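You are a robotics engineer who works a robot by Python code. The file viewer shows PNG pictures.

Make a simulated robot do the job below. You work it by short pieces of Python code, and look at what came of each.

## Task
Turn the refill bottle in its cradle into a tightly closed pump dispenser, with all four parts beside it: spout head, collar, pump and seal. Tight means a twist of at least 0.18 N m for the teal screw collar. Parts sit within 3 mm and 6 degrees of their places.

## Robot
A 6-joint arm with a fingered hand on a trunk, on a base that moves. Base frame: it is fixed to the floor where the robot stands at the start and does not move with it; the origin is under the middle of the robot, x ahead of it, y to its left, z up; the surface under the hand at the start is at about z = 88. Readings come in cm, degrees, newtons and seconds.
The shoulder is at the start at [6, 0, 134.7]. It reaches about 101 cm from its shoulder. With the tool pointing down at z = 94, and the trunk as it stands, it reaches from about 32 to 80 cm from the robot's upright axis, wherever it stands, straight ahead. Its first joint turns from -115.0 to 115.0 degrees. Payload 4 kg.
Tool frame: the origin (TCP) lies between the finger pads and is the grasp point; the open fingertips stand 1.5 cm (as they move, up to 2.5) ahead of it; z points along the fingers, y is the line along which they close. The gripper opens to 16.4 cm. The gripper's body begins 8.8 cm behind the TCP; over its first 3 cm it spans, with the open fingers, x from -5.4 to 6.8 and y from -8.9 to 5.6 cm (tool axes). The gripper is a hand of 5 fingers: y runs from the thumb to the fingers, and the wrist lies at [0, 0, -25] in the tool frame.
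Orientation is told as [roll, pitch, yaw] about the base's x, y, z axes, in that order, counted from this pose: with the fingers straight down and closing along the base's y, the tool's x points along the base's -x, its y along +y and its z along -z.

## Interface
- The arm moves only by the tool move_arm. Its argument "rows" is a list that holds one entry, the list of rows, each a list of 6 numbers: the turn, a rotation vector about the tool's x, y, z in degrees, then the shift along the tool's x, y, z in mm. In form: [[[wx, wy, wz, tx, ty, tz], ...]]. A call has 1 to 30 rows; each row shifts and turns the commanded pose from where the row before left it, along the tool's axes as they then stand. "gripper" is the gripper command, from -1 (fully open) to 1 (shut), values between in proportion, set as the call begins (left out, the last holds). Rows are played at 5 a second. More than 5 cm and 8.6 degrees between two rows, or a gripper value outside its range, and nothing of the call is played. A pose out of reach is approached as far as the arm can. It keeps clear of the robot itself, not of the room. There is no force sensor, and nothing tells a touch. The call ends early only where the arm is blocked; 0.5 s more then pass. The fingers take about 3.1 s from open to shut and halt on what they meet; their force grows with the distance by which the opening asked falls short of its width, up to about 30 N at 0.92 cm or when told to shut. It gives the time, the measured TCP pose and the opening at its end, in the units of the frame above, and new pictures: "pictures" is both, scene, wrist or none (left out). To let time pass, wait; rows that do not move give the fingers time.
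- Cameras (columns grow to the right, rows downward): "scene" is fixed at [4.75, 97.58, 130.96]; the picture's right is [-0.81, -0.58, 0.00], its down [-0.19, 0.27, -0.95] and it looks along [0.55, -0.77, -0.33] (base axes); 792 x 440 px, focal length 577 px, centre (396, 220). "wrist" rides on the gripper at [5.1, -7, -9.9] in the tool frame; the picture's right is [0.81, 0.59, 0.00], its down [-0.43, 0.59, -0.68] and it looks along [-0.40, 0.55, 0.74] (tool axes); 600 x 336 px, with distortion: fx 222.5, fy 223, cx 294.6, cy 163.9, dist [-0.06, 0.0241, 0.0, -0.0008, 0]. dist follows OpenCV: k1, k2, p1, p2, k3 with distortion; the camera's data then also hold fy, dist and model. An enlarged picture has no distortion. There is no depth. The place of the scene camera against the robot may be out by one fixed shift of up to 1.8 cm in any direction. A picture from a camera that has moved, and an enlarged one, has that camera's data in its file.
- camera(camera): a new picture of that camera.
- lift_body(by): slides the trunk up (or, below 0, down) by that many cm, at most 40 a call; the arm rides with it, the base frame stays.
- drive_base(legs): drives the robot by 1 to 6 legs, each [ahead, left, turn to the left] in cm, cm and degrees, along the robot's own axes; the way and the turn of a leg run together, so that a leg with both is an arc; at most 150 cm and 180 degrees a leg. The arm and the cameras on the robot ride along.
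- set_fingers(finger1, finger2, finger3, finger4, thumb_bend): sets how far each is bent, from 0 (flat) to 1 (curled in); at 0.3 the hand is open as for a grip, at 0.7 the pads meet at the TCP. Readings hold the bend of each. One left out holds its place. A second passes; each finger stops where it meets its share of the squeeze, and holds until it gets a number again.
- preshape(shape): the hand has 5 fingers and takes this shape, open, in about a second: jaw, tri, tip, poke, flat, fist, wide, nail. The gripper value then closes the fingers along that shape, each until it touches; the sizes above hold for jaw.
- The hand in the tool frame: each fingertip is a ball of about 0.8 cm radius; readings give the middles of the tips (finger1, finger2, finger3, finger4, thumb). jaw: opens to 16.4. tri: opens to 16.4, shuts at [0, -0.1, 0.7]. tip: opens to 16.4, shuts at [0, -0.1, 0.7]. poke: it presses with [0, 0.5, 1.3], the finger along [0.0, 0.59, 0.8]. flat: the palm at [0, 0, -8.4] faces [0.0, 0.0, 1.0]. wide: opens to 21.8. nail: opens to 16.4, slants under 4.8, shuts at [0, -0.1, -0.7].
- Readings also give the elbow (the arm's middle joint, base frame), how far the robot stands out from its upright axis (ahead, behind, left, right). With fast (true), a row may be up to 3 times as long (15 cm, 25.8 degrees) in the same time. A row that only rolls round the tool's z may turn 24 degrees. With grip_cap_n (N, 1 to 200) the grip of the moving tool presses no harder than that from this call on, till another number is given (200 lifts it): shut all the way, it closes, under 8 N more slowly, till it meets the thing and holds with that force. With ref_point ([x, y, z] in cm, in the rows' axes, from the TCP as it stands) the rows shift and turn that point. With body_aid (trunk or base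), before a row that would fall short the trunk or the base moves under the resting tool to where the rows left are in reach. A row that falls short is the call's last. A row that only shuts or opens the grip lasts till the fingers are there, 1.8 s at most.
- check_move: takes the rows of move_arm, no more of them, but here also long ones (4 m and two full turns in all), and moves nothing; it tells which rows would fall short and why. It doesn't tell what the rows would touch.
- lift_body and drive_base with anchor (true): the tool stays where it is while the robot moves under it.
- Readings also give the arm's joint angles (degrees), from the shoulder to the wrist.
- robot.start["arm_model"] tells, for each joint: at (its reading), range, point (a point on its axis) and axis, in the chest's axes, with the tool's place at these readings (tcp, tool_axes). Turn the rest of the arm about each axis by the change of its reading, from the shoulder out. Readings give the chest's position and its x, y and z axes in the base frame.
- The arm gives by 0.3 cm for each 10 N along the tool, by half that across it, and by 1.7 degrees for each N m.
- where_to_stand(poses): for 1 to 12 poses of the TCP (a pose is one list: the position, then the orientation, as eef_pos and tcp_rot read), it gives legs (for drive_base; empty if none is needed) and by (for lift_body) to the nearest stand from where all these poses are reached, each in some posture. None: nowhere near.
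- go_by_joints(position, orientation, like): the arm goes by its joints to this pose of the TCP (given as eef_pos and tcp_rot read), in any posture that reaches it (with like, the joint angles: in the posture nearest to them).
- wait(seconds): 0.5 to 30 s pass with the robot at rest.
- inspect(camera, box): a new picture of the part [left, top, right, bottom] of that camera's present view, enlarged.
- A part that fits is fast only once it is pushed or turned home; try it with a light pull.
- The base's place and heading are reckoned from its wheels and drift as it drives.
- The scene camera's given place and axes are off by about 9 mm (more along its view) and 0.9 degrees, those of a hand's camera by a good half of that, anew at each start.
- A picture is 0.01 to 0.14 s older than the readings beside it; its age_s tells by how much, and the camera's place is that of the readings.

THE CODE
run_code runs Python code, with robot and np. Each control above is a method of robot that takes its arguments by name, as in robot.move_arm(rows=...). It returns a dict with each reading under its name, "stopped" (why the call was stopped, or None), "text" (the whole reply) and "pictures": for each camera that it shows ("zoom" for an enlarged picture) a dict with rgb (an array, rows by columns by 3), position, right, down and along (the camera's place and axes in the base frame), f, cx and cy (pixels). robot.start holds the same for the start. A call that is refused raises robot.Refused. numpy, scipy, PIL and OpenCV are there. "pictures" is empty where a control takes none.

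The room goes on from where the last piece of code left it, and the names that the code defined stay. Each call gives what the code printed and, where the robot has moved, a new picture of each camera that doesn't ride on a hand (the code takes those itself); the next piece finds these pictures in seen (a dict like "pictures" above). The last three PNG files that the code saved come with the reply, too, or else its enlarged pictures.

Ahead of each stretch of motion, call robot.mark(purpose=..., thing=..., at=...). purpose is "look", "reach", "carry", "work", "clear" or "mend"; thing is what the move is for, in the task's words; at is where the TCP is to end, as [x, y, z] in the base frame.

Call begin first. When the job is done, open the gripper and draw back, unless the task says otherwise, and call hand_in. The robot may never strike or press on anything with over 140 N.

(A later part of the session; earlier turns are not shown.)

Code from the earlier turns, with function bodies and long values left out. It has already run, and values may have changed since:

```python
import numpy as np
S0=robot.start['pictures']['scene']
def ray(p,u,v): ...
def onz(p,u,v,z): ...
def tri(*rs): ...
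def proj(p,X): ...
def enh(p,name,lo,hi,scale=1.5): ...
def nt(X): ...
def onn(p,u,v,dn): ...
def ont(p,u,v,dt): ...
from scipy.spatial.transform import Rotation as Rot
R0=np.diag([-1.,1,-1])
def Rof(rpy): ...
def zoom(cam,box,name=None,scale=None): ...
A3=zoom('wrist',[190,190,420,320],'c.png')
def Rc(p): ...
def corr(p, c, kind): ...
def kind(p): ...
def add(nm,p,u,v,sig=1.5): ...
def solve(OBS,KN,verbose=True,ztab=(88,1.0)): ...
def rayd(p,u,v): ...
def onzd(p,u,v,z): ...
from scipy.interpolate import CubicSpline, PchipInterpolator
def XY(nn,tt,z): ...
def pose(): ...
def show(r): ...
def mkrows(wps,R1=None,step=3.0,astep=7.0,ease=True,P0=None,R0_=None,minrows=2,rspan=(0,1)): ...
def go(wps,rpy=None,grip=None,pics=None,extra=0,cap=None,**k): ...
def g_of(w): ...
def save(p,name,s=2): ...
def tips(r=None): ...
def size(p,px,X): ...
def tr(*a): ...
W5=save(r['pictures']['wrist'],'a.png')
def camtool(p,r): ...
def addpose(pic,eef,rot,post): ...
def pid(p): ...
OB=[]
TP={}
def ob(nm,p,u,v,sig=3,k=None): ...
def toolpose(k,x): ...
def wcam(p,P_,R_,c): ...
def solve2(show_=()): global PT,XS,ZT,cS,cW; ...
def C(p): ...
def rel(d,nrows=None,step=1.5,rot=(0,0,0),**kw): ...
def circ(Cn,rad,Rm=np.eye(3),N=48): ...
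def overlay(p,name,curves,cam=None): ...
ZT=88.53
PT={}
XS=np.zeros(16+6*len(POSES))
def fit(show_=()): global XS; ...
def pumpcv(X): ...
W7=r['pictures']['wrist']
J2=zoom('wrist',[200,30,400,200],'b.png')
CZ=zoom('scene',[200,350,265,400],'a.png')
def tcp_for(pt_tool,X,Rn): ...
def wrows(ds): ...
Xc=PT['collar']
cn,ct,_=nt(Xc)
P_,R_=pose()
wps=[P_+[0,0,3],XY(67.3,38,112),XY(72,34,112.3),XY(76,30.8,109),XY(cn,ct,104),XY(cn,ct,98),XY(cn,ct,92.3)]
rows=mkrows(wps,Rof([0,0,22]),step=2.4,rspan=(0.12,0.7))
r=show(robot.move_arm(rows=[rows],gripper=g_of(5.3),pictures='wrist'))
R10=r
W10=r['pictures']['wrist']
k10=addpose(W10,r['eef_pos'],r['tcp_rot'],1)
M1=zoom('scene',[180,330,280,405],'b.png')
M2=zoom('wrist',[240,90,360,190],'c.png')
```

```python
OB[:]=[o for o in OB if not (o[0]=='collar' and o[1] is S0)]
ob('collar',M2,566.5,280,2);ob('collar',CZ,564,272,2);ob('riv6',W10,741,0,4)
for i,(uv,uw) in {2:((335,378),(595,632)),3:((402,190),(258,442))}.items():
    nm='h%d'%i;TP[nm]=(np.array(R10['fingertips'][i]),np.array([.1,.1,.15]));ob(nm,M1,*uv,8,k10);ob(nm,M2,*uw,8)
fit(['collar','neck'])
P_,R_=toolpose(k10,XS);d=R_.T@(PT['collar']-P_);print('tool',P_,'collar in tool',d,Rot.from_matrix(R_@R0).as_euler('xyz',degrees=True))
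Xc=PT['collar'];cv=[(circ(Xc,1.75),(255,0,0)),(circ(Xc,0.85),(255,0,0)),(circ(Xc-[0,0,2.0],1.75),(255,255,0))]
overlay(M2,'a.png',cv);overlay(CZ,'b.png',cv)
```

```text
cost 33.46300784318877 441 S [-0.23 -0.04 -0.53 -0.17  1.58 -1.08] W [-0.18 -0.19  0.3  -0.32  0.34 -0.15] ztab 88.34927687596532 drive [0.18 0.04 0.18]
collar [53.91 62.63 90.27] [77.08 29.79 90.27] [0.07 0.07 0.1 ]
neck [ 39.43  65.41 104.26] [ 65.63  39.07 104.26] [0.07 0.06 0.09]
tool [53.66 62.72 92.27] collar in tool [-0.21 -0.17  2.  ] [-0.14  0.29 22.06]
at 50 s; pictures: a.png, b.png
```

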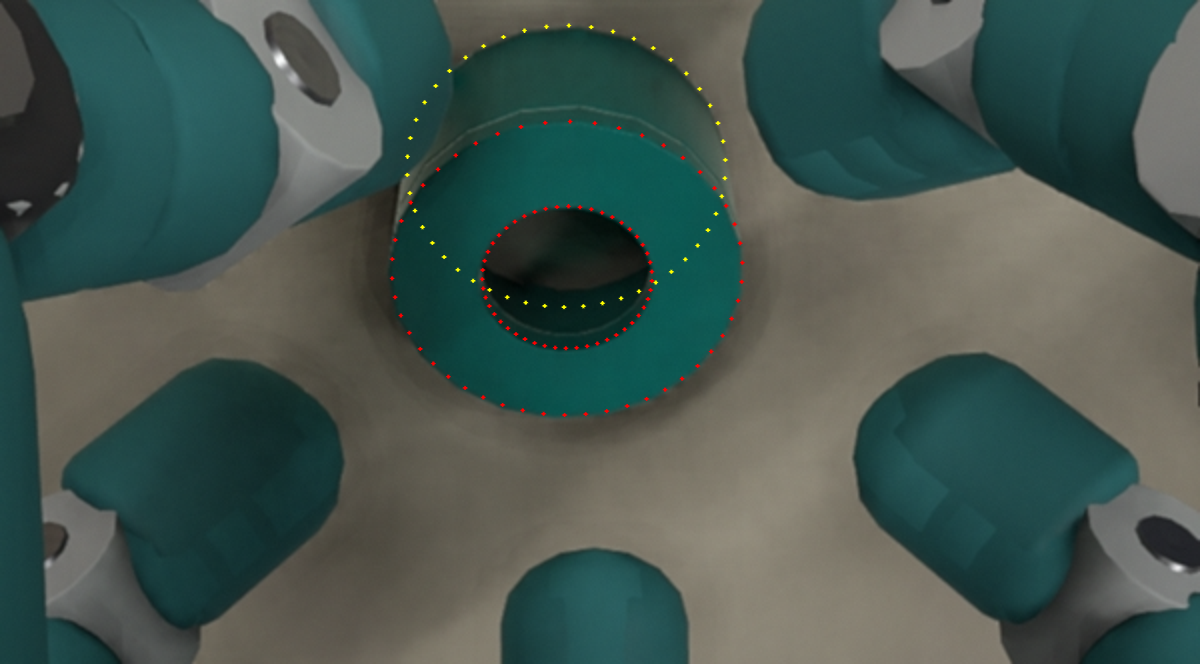

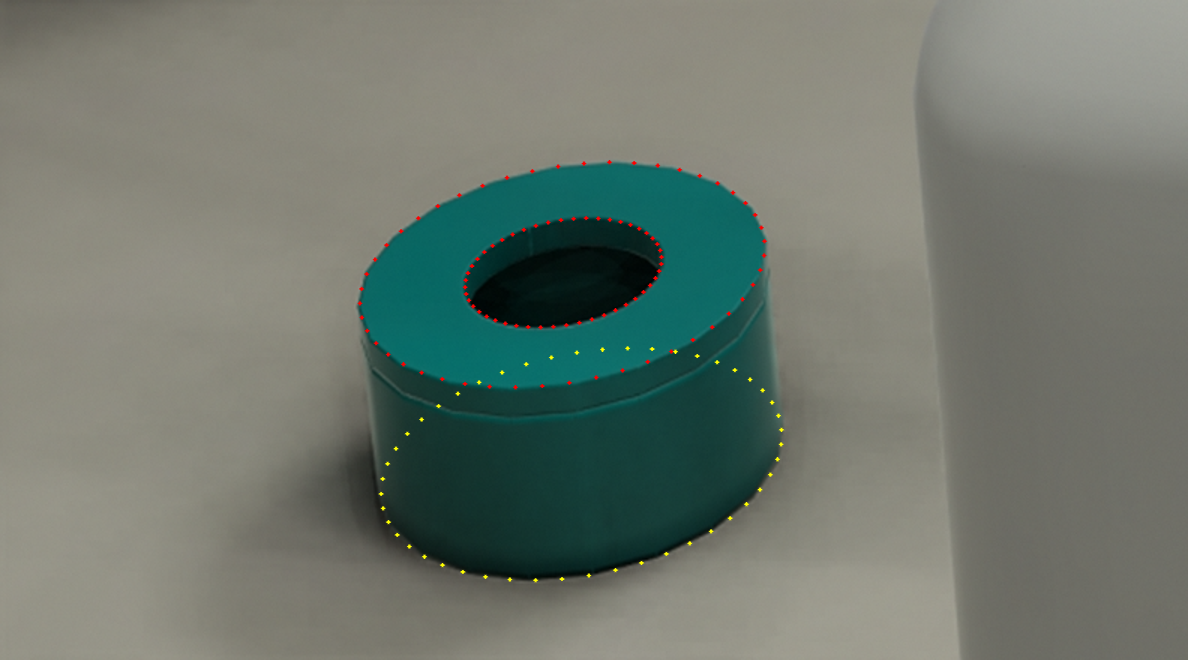

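```python
r=rel([-0.21,-0.17,2.27],nrows=4,gripper=g_of(4.5))
r=show(robot.move_arm(rows=[[[0]*6]*2],gripper=1,grip_cap_n=8,pictures='wrist'))
print(r['fingertips'],np.linalg.norm(np.array(r['fingertips'])[:,:2],axis=1))
M1=zoom('scene',[180,330,280,405],'b.png')
M2=zoom('wrist',[240,90,360,190],'c.png')
```

```text
{'stopped': None, 'time': 50.8, 'eef_pos': [54.08, 62.52, 89.92], 'tcp_rot': [-0.2, 0.3, 22.1], 'grip_width': 4.33, 'bend': [0.6, 0.61, 0.6, 0.61, 0.59], 'joint angles': [-54.8, 79.9, 0.0, 48.2, 0.1, 52.0, -57.3], 'robot x, y, heading': [7.8, 5.36, 0.1]} nt [77.18 29.61 89.92]
{'stopped': None, 'time': 52.2, 'eef_pos': [54.07, 62.51, 89.9], 'tcp_rot': [-0.2, 0.3, 22.1], 'grip_width': 2.95, 'bend': [0.63, 0.63, 0.63, 0.63, 0.63], 'joint angles': [-54.8, 79.9, 0.0, 48.2, 0.1, 52.0, -57.3], 'robot x, y, heading': [7.8, 5.36, 0.1]} nt [77.17 29.6  89.9 ]
[[2.22, -0.66, 0.56], [1.41, 1.92, 0.58], [-1.34, 1.9, 0.59], [-2.1, -0.74, 0.58], [0.05, -2.12, 0.73]] [2.32 2.38 2.32 2.23 2.12]
at 52 s; pictures: scene, b.png, c.png
```

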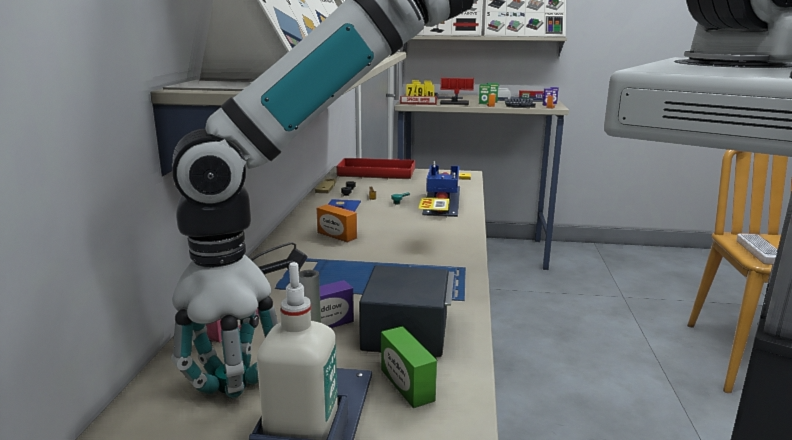

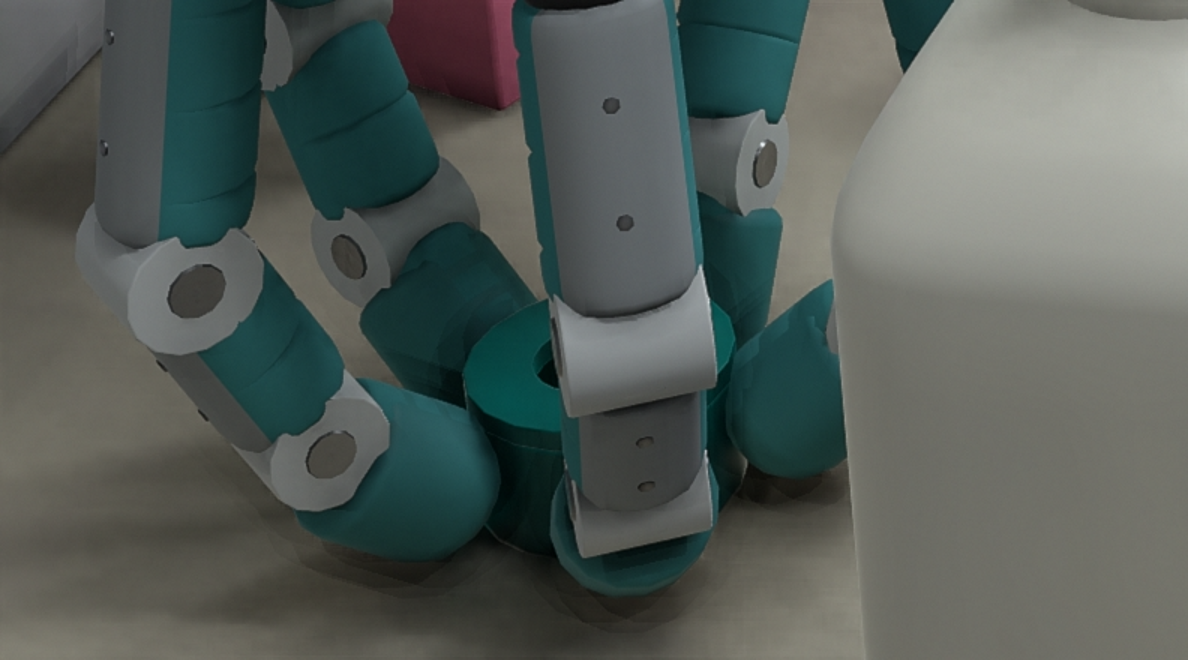

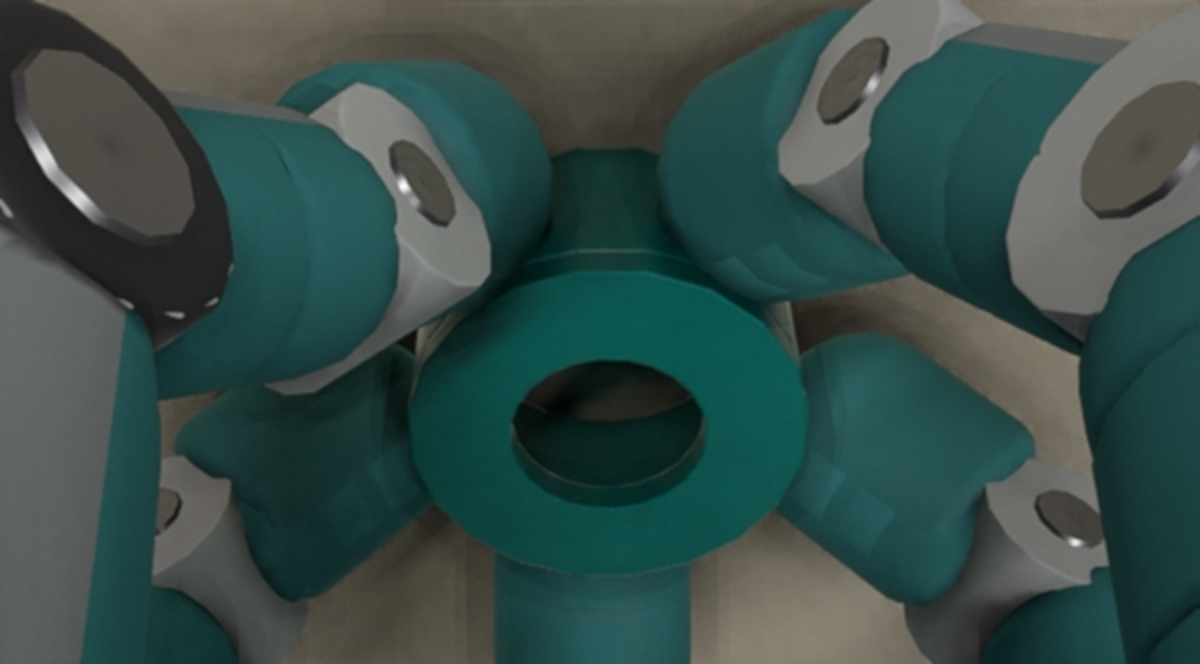

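```python
bn,bt,_=nt(PT['sealB'])
robot.mark(purpose='carry',thing='collar',at=[39.4,65.4,105.3])
P_,R_=pose();cn,ct,_=nt(P_)
wps=[XY(cn,ct,96),XY(cn,ct,103),XY(76,31,109.5),XY(71.5,35,113.3),XY(bn,bt,113.0)]
pts=np.array([P_]+wps);dd=np.r_[0,np.cumsum(np.linalg.norm(np.diff(pts,axis=0),axis=1))]
f=PchipInterpolator(dd,pts,axis=0)
# quick rise, then a slower sweep while the wrist winds back
sN=np.r_[np.cumsum([0.6,1.4,2.2,2.8,3,3,2.8,2.4,2.0])]
rest=dd[-1]-sN[-1];w=np.r_[np.linspace(1.6,0.9,12),0.75,0.55,0.35,0.15];sN=np.r_[sN,sN[-1]+np.cumsum(w/w.sum()*rest)]
yw=np.r_[np.zeros(8),2,5,7.5,np.full(11,8.0),6,3.5,1.5];yw=22.1+np.cumsum(yw)/yw.sum()*(135-22.1)
print(len(sN),len(yw))
def rows_from(Ps,Rs,P_,R_):
    rows=[]
    for Pn,Rn in zip(Ps,Rs):
        rows.append([float(x) for x in np.r_[np.degrees(Rot.from_matrix(R_.T@Rn).as_rotvec()),10*R_.T@(Pn-P_)]]);P_,R_=Pn,Rn
    return rows
Ps=[f(s) for s in sN];Rs=[Rot.from_euler('z',y-22.1,degrees=True).as_matrix()@Rof([0,0,22.1]) for y in yw]
for p_,y in zip(Ps,yw):
    h=np.radians(206+y);print(nt(p_),round(y),'cam t edge',round(nt(p_)[1]+8.7*np.sin(h)-2,1))
rows=rows_from(Ps,Rs,P_,R_)
print(robot.check_move(rows=[rows])['text'])
```

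```text
25 25
[77.17 29.6  90.5 ] 22 cam t edge 21.1
[77.17 29.6  91.9 ] 22 cam t edge 21.1
[77.17 29.6  94.1 ] 22 cam t edge 21.1
[77.17 29.6  96.9 ] 22 cam t edge 21.1
[77.17 29.6  99.92] 22 cam t edge 21.1
[ 77.17  29.6  102.9 ] 22 cam t edge 21.1
[ 76.93  29.9  105.8 ] 22 cam t edge 21.4
[ 76.43  30.51 108.17] 22 cam t edge 22.0
[ 75.89  31.11 109.74] 24 cam t edge 22.4
[ 75.32  31.69 110.71] 29 cam t edge 22.6
[ 74.56  32.4  111.62] 37 cam t edge 22.7
[ 73.7   33.17 112.39] 44 cam t edge 23.0
[ 72.82  33.94 112.94] 52 cam t edge 23.4
[ 71.97  34.63 113.25] 60 cam t edge 24.0
[ 71.19  35.24 113.3 ] 68 cam t edge 24.6
[ 70.43  35.81 113.3 ] 76 cam t edge 25.3
[ 69.68  36.35 113.29] 84 cam t edge 26.2
[ 68.95  36.87 113.27] 92 cam t edge 27.2
[ 68.25  37.36 113.24] 100 cam t edge 28.3
[ 67.57  37.82 113.2 ] 108 cam t edge 29.6
[ 66.92  38.25 113.15] 116 cam t edge 30.9
[ 66.36  38.61 113.1 ] 124 cam t edge 32.3
[ 65.95  38.87 113.05] 130 cam t edge 33.3
[ 65.69  39.04 113.02] 134 cam t edge 34.0
[ 65.57  39.11 113.  ] 135 cam t edge 34.3
every row is in reach
fingertips at the last pose, as now bent (base frame): [[41.3, 64.4, 112.4], [38.9, 63.1, 112.4], [36.9, 65.1, 112.4], [38.3, 67.4, 112.4], [40.8, 67.0, 112.3]]
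at 52 s; pictures: scene
```

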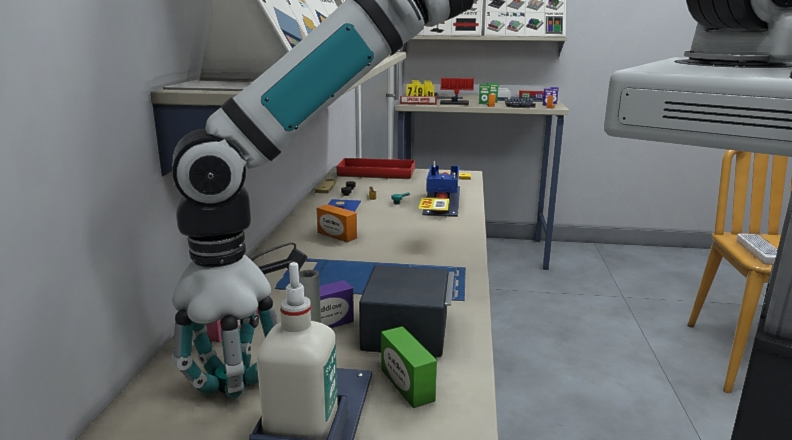

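```python
r=show(robot.move_arm(rows=[rows],pictures='wrist'))
R11=r;W11=r['pictures']['wrist'];k11=addpose(W11,r['eef_pos'],r['tcp_rot'],1)
N1=zoom('scene',[240,195,345,335],'a.png')
N2=zoom('wrist',[210,55,390,185],'b.png')
N3=zoom('scene',[250,205,330,280],'c.png')
```

```text
{'stopped': None, 'time': 57.7, 'eef_pos': [39.21, 65.44, 113.02], 'tcp_rot': [0.0, 0.0, 135.3], 'grip_width': 2.95, 'bend': [0.63, 0.62, 0.63, 0.63, 0.63], 'joint angles': [-67.0, 46.6, 0.0, 75.1, 0.0, 58.1, -158.3], 'robot x, y, heading': [7.8, 5.36, 0.1]} nt [ 65.45  39.2  113.02]
at 58 s; pictures: scene, a.png, b.png, c.png
```

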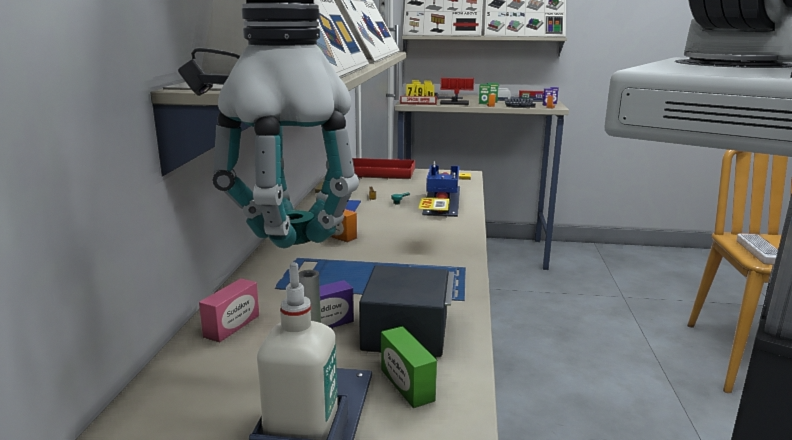

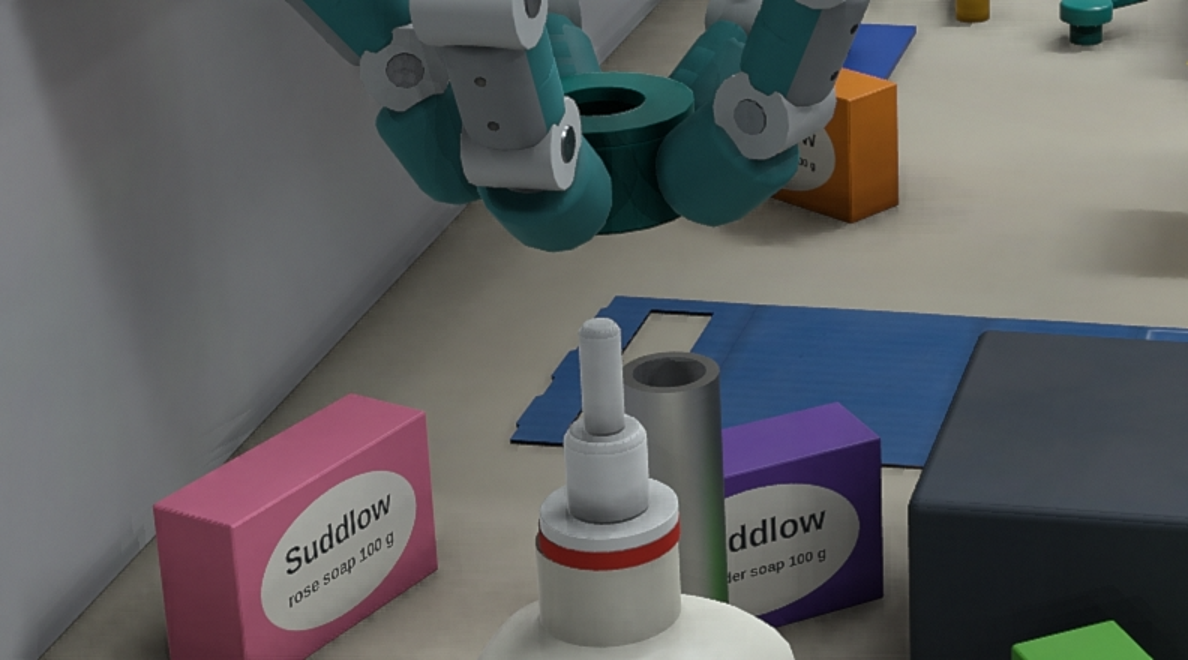

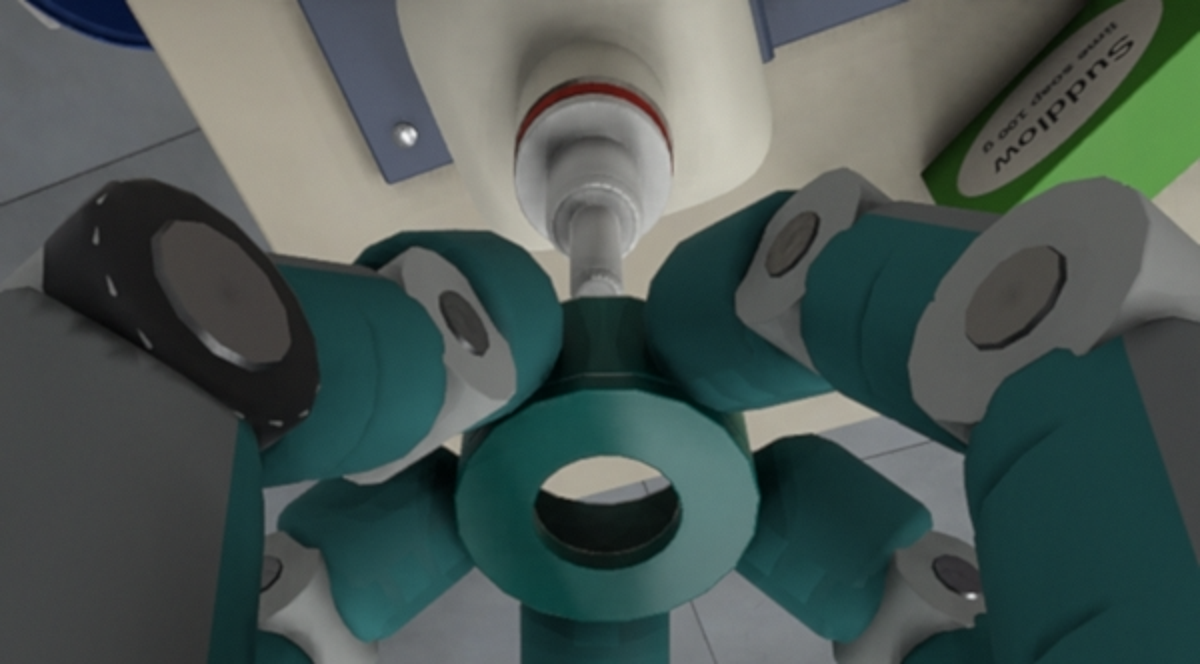

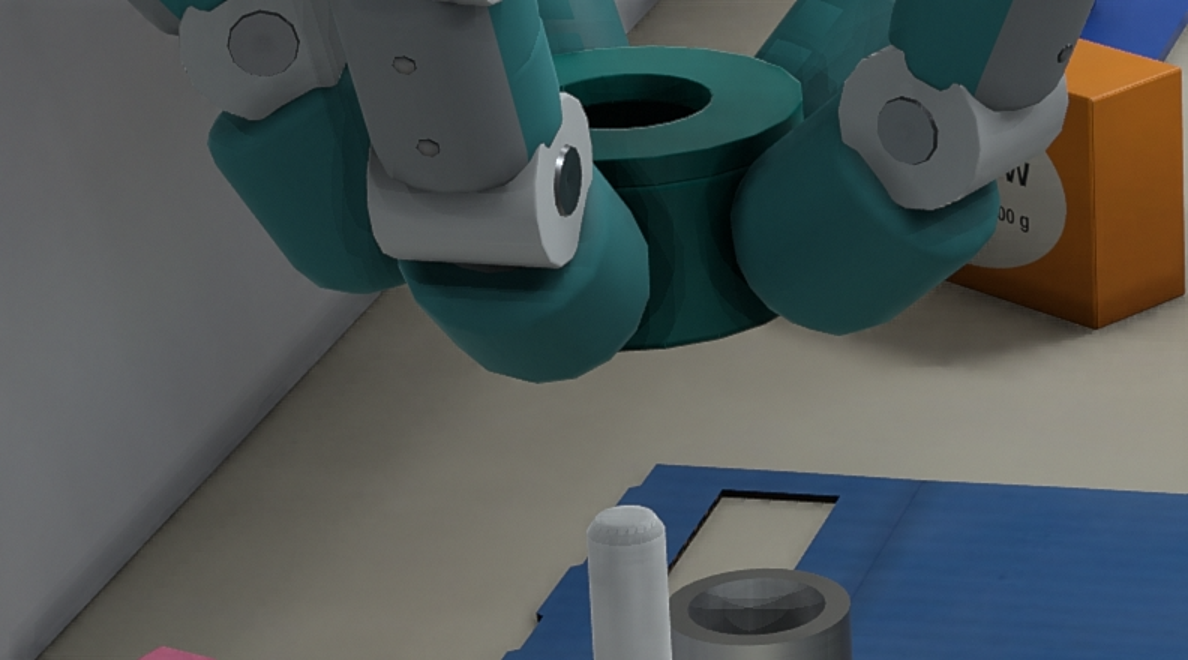

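```python
TP['hcol']=(np.array([0,0,-0.3]),np.array([.2,.2,.2]))
ob('hcol',N3,626,102,3,k11);ob('hcol',N2,608,514,2)
ob('pflB',N1,608.5,512,2);ob('pflB',N2,594,171,3);ob('pstB',N3,626,517,2);ob('pstB',N2,596,305,6)
ob('riv4',N2,404,135,2)
fit(['hcol','pflB','pstB','neck','sealB'])
P_,R_=toolpose(k11,XS);print('tool',P_,Rot.from_matrix(R_@R0).as_euler('xyz',degrees=True))
hc=P_+R_@PT['hcol'];print('collar top',hc,'flange',PT['pflB'],'d',PT['pflB']-hc, R_.T@(PT['pflB']-hc))
cv=[(circ(hc,1.75),(255,0,0)),(circ(hc,0.85),(255,0,0)),(circ(hc-[0,0,2.0],1.75),(255,255,0)),(circ(PT['pflB'],1.35),(0,0,255)),(circ(PT['pflB']+[0,0,1.55],0.8),(0,0,255)),(circ(PT['pstB']-[0,0,.15],0.4,N=16),(0,200,0))]
overlay(N1,'a.png',cv);overlay(N2,'b.png',cv)
```

```text
cost 34.97345255146637 464 S [-0.22 -0.02 -0.52 -0.23  1.61 -1.11] W [-0.18 -0.19  0.31 -0.31  0.35 -0.14] ztab 88.34383301432429 drive [0.17 0.07 0.16]
hcol [ 0.06  0.13 -0.3 ] [ 0.11  0.08 -0.3 ] [0.05 0.05 0.09]
pflB [ 39.41  65.4  104.76] [ 65.61  39.07 104.76] [0.07 0.07 0.09]
pstB [ 39.26  65.48 108.85] [ 65.51  39.21 108.85] [0.08 0.08 0.09]
neck [ 39.45  65.44 104.24] [ 65.66  39.08 104.24] [0.06 0.05 0.08]
sealB [ 39.37  65.46 104.67] [ 65.6   39.14 104.67] [0.06 0.06 0.08]
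tool [ 39.14  65.48 113.04] [  0.02  -0.01 135.26]
collar top [ 39.09  65.35 113.34] flange [ 39.41  65.4  104.76] d [ 0.32  0.06 -8.58] [ 0.19 -0.27  8.58]
at 58 s; pictures: a.png, b.png
```

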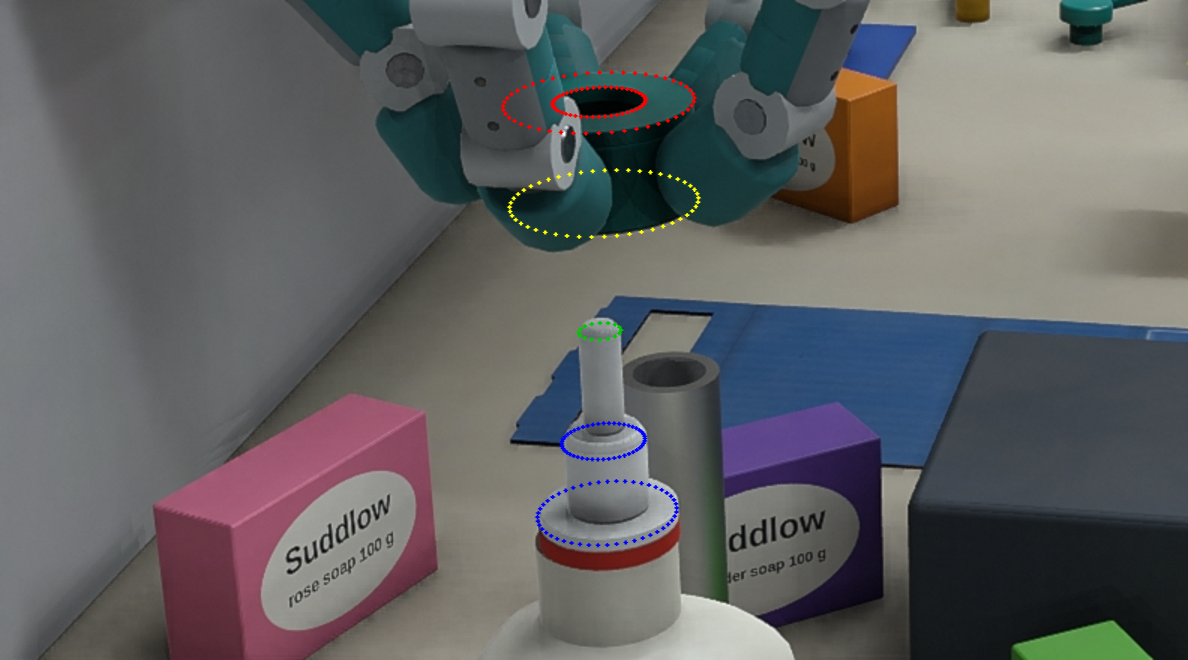

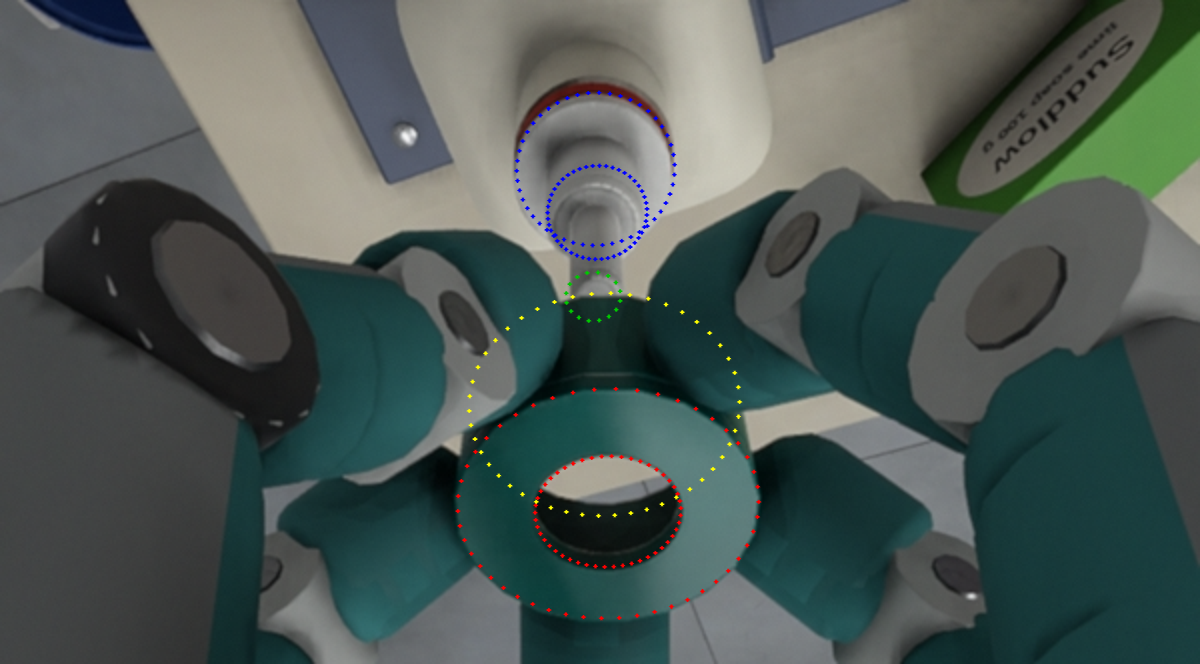

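```python
ds=[[0.1,0.03,-0.5],[0.13,0.04,-1.0],[0.07,0.02,-1.3],[0,0,-1.3],[0,0,-1.1],[0,0,-0.65],[0,0,-0.3]]
r=show(robot.move_arm(rows=[wrows(ds)],pictures='wrist'))
R12=r;W12=r['pictures']['wrist'];k12=addpose(W12,r['eef_pos'],r['tcp_rot'],1)
O1=zoom('scene',[255,257,335,330],'a.png')
O2=zoom('wrist',[250,110,350,195],'b.png')
```

```text
{'stopped': None, 'time': 59.5, 'eef_pos': [39.58, 65.53, 107.03], 'tcp_rot': [0.0, 0.0, 135.2], 'grip_width': 2.94, 'bend': [0.63, 0.62, 0.63, 0.63, 0.63], 'joint angles': [-66.8, 52.2, 0.0, 74.7, 0.0, 53.0, -158.5], 'robot x, y, heading': [7.8, 5.36, 0.1]} nt [ 65.82  39.1  107.03]
at 59 s; pictures: scene, a.png, b.png
```

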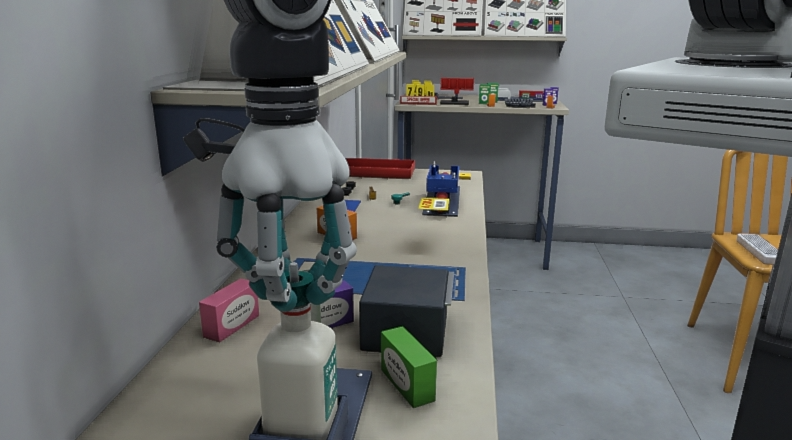

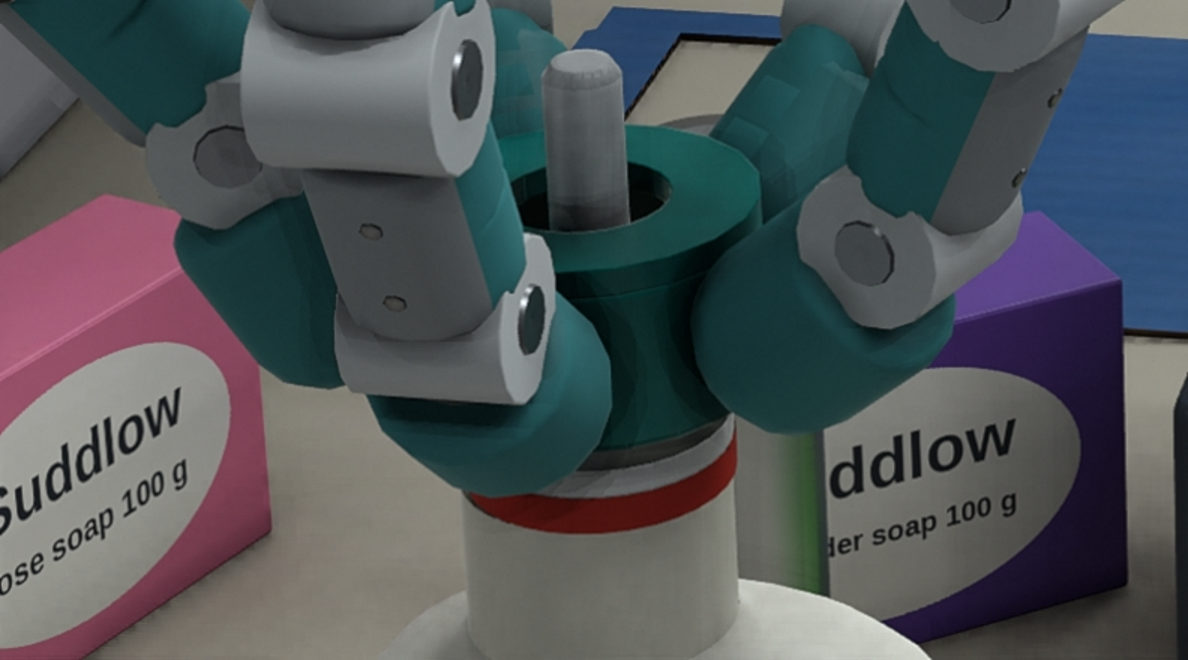

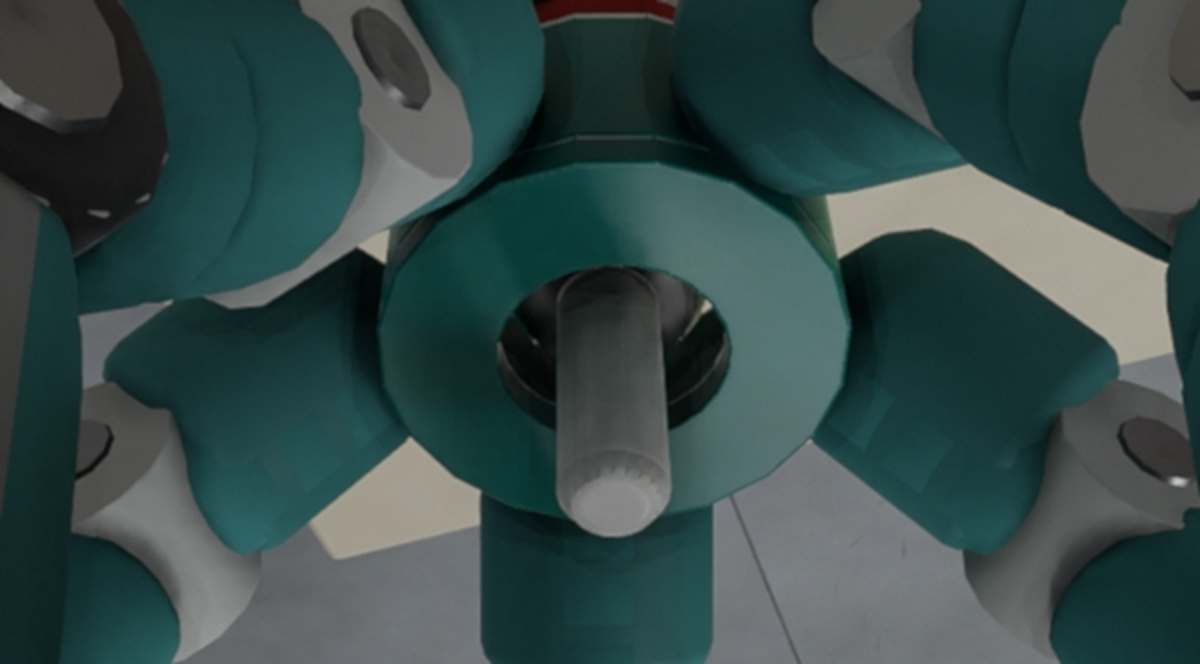

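```python
ds=[[0,0,-0.25],[0,0,-0.35],[0,0,-0.35],[0,0,-0.3],[0,0,-0.2]]
r=show(robot.move_arm(rows=[wrows(ds)],pictures='wrist'))
print(r['fingertips'])
O3=zoom('scene',[255,262,335,335],'a.png')
O4=zoom('wrist',[250,110,350,195],'b.png')
```

```text
{'stopped': None, 'time': 60.8, 'eef_pos': [39.55, 65.57, 105.44], 'tcp_rot': [0.0, 0.0, 135.2], 'grip_width': 2.94, 'bend': [0.63, 0.62, 0.63, 0.63, 0.63], 'joint angles': [-66.7, 53.7, 0.0, 74.3, 0.0, 51.8, -158.6], 'robot x, y, heading': [7.8, 5.36, 0.1]} nt [ 65.81  39.15 105.44]
[[2.22, -0.66, 0.56], [1.41, 1.92, 0.58], [-1.34, 1.9, 0.59], [-2.09, -0.58, 0.65], [0.05, -2.12, 0.73]]
at 61 s; pictures: scene, a.png, b.png
```

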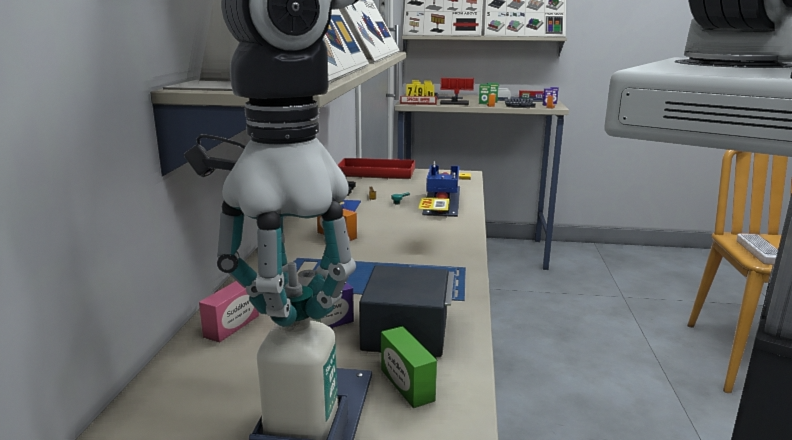

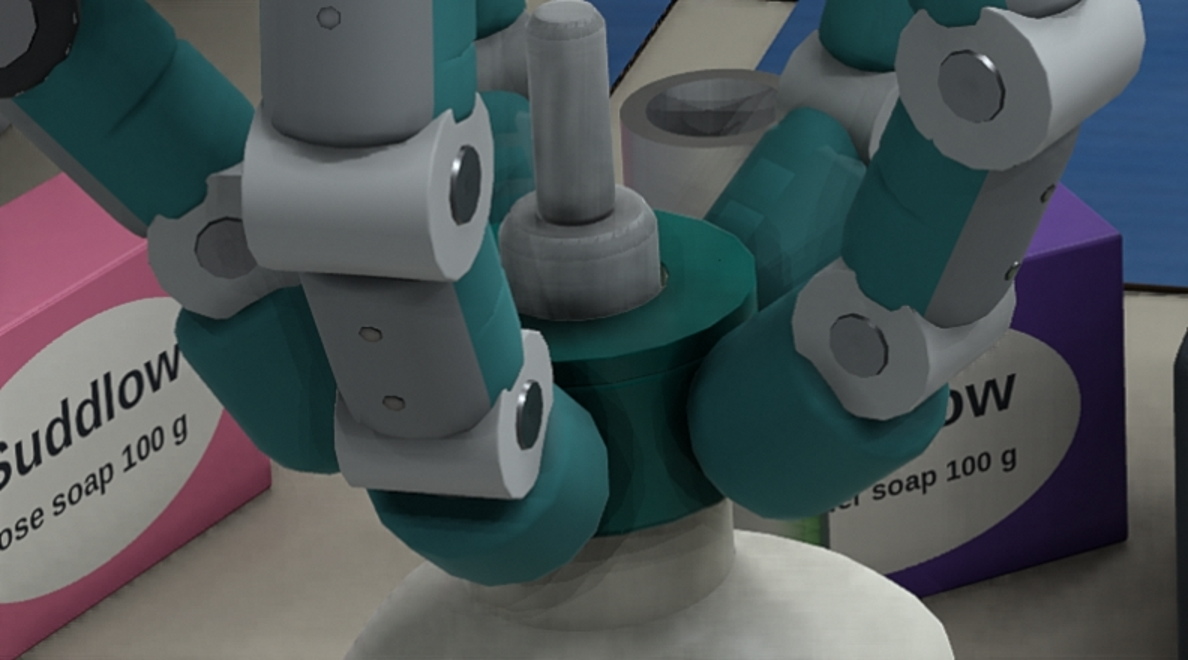

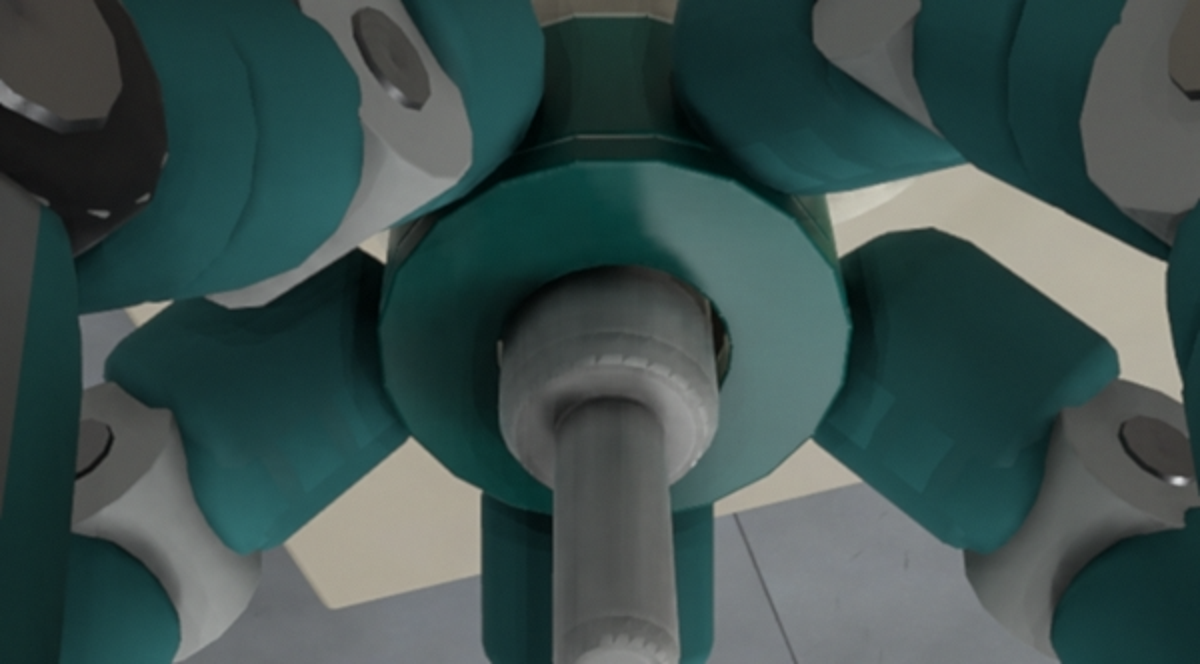

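```python
ds=[XY(-0.08,-0.01,-0.12),XY(-0.05,0,-0.15)]
r=show(robot.move_arm(rows=[wrows(ds)],pictures='wrist'))
print(r['fingertips'])
O5=zoom('scene',[255,262,335,335],'a.png')
O6=zoom('wrist',[250,110,350,195],'b.png')
```

```text
{'stopped': None, 'time': 61.4, 'eef_pos': [39.46, 65.49, 105.28], 'tcp_rot': [-0.3, 0.0, 135.2], 'grip_width': 2.94, 'bend': [0.63, 0.62, 0.63, 0.63, 0.63], 'joint angles': [-66.7, 53.5, 0.0, 74.7, 0.0, 51.4, -158.5], 'robot x, y, heading': [7.8, 5.36, 0.1]} nt [ 65.69  39.12 105.28]
[[2.22, -0.66, 0.56], [1.41, 1.92, 0.58], [-1.34, 1.9, 0.59], [-2.09, -0.58, 0.65], [0.05, -2.12, 0.73]]
at 61 s; pictures: scene, a.png, b.png
```

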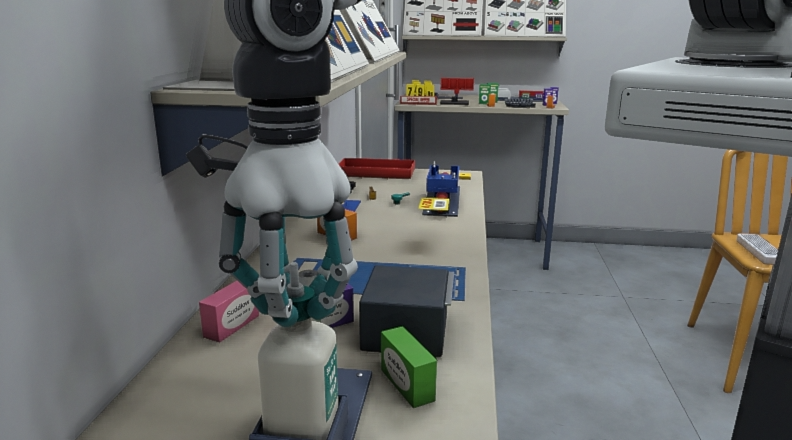

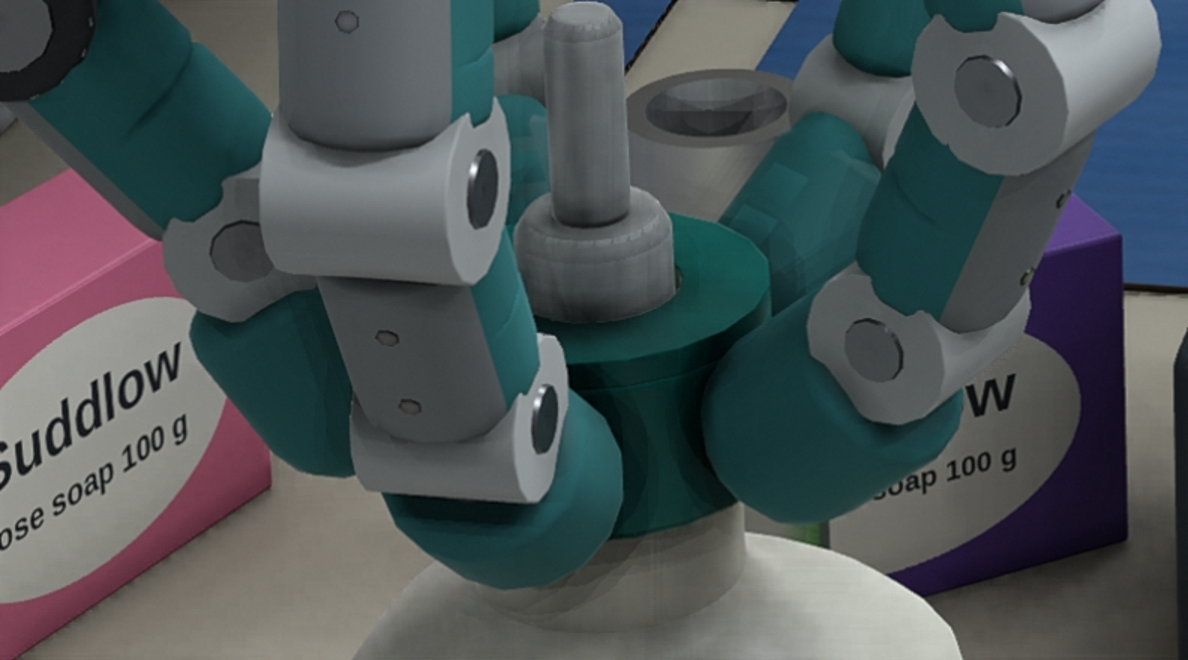

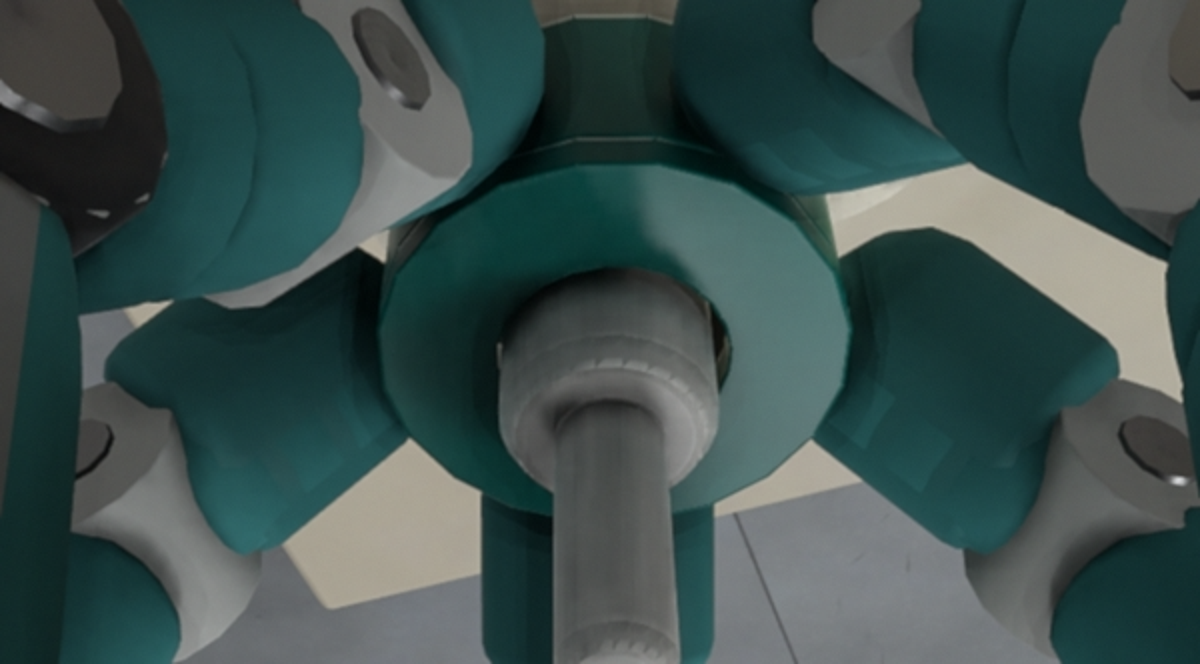

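```python
robot.mark(purpose='work',thing='collar',at=[39.4,65.45,105.0])
REF=[0.05,0.1,0]
def turn(angs,dz=0,**kw):
    rows=[[0,0,float(a),0,0,float(dz*10*a/sum(angs))] for a in angs]
    r=show(robot.move_arm(rows=[rows],ref_point=REF,pictures='wrist',**kw));print(r['fingertips']);return r
r=turn([4,7]+[8.4]*17+[6,3.2],dz=0.08)
O7=zoom('scene',[255,262,335,335],'a.png')
O8=zoom('wrist',[250,110,350,195],'b.png')
save(r['pictures']['wrist'],'c.png');
```

```text
{'stopped': None, 'time': 66.0, 'eef_pos': [39.5, 65.33, 105.33], 'tcp_rot': [0.0, 0.1, -28.1], 'grip_width': 2.97, 'bend': [0.63, 0.62, 0.63, 0.63, 0.63], 'joint angles': [-66.7, 53.6, 0.0, 74.9, 0.2, 51.4, 4.6], 'robot x, y, heading': [7.8, 5.36, 0.1]} nt [ 65.65  38.96 105.33]
[[2.22, -0.66, 0.56], [1.41, 1.92, 0.58], [-1.34, 1.9, 0.59], [-2.09, -0.58, 0.65], [0.03, -2.16, 0.68]]
at 66 s; pictures: scene, a.png, b.png, c.png
```

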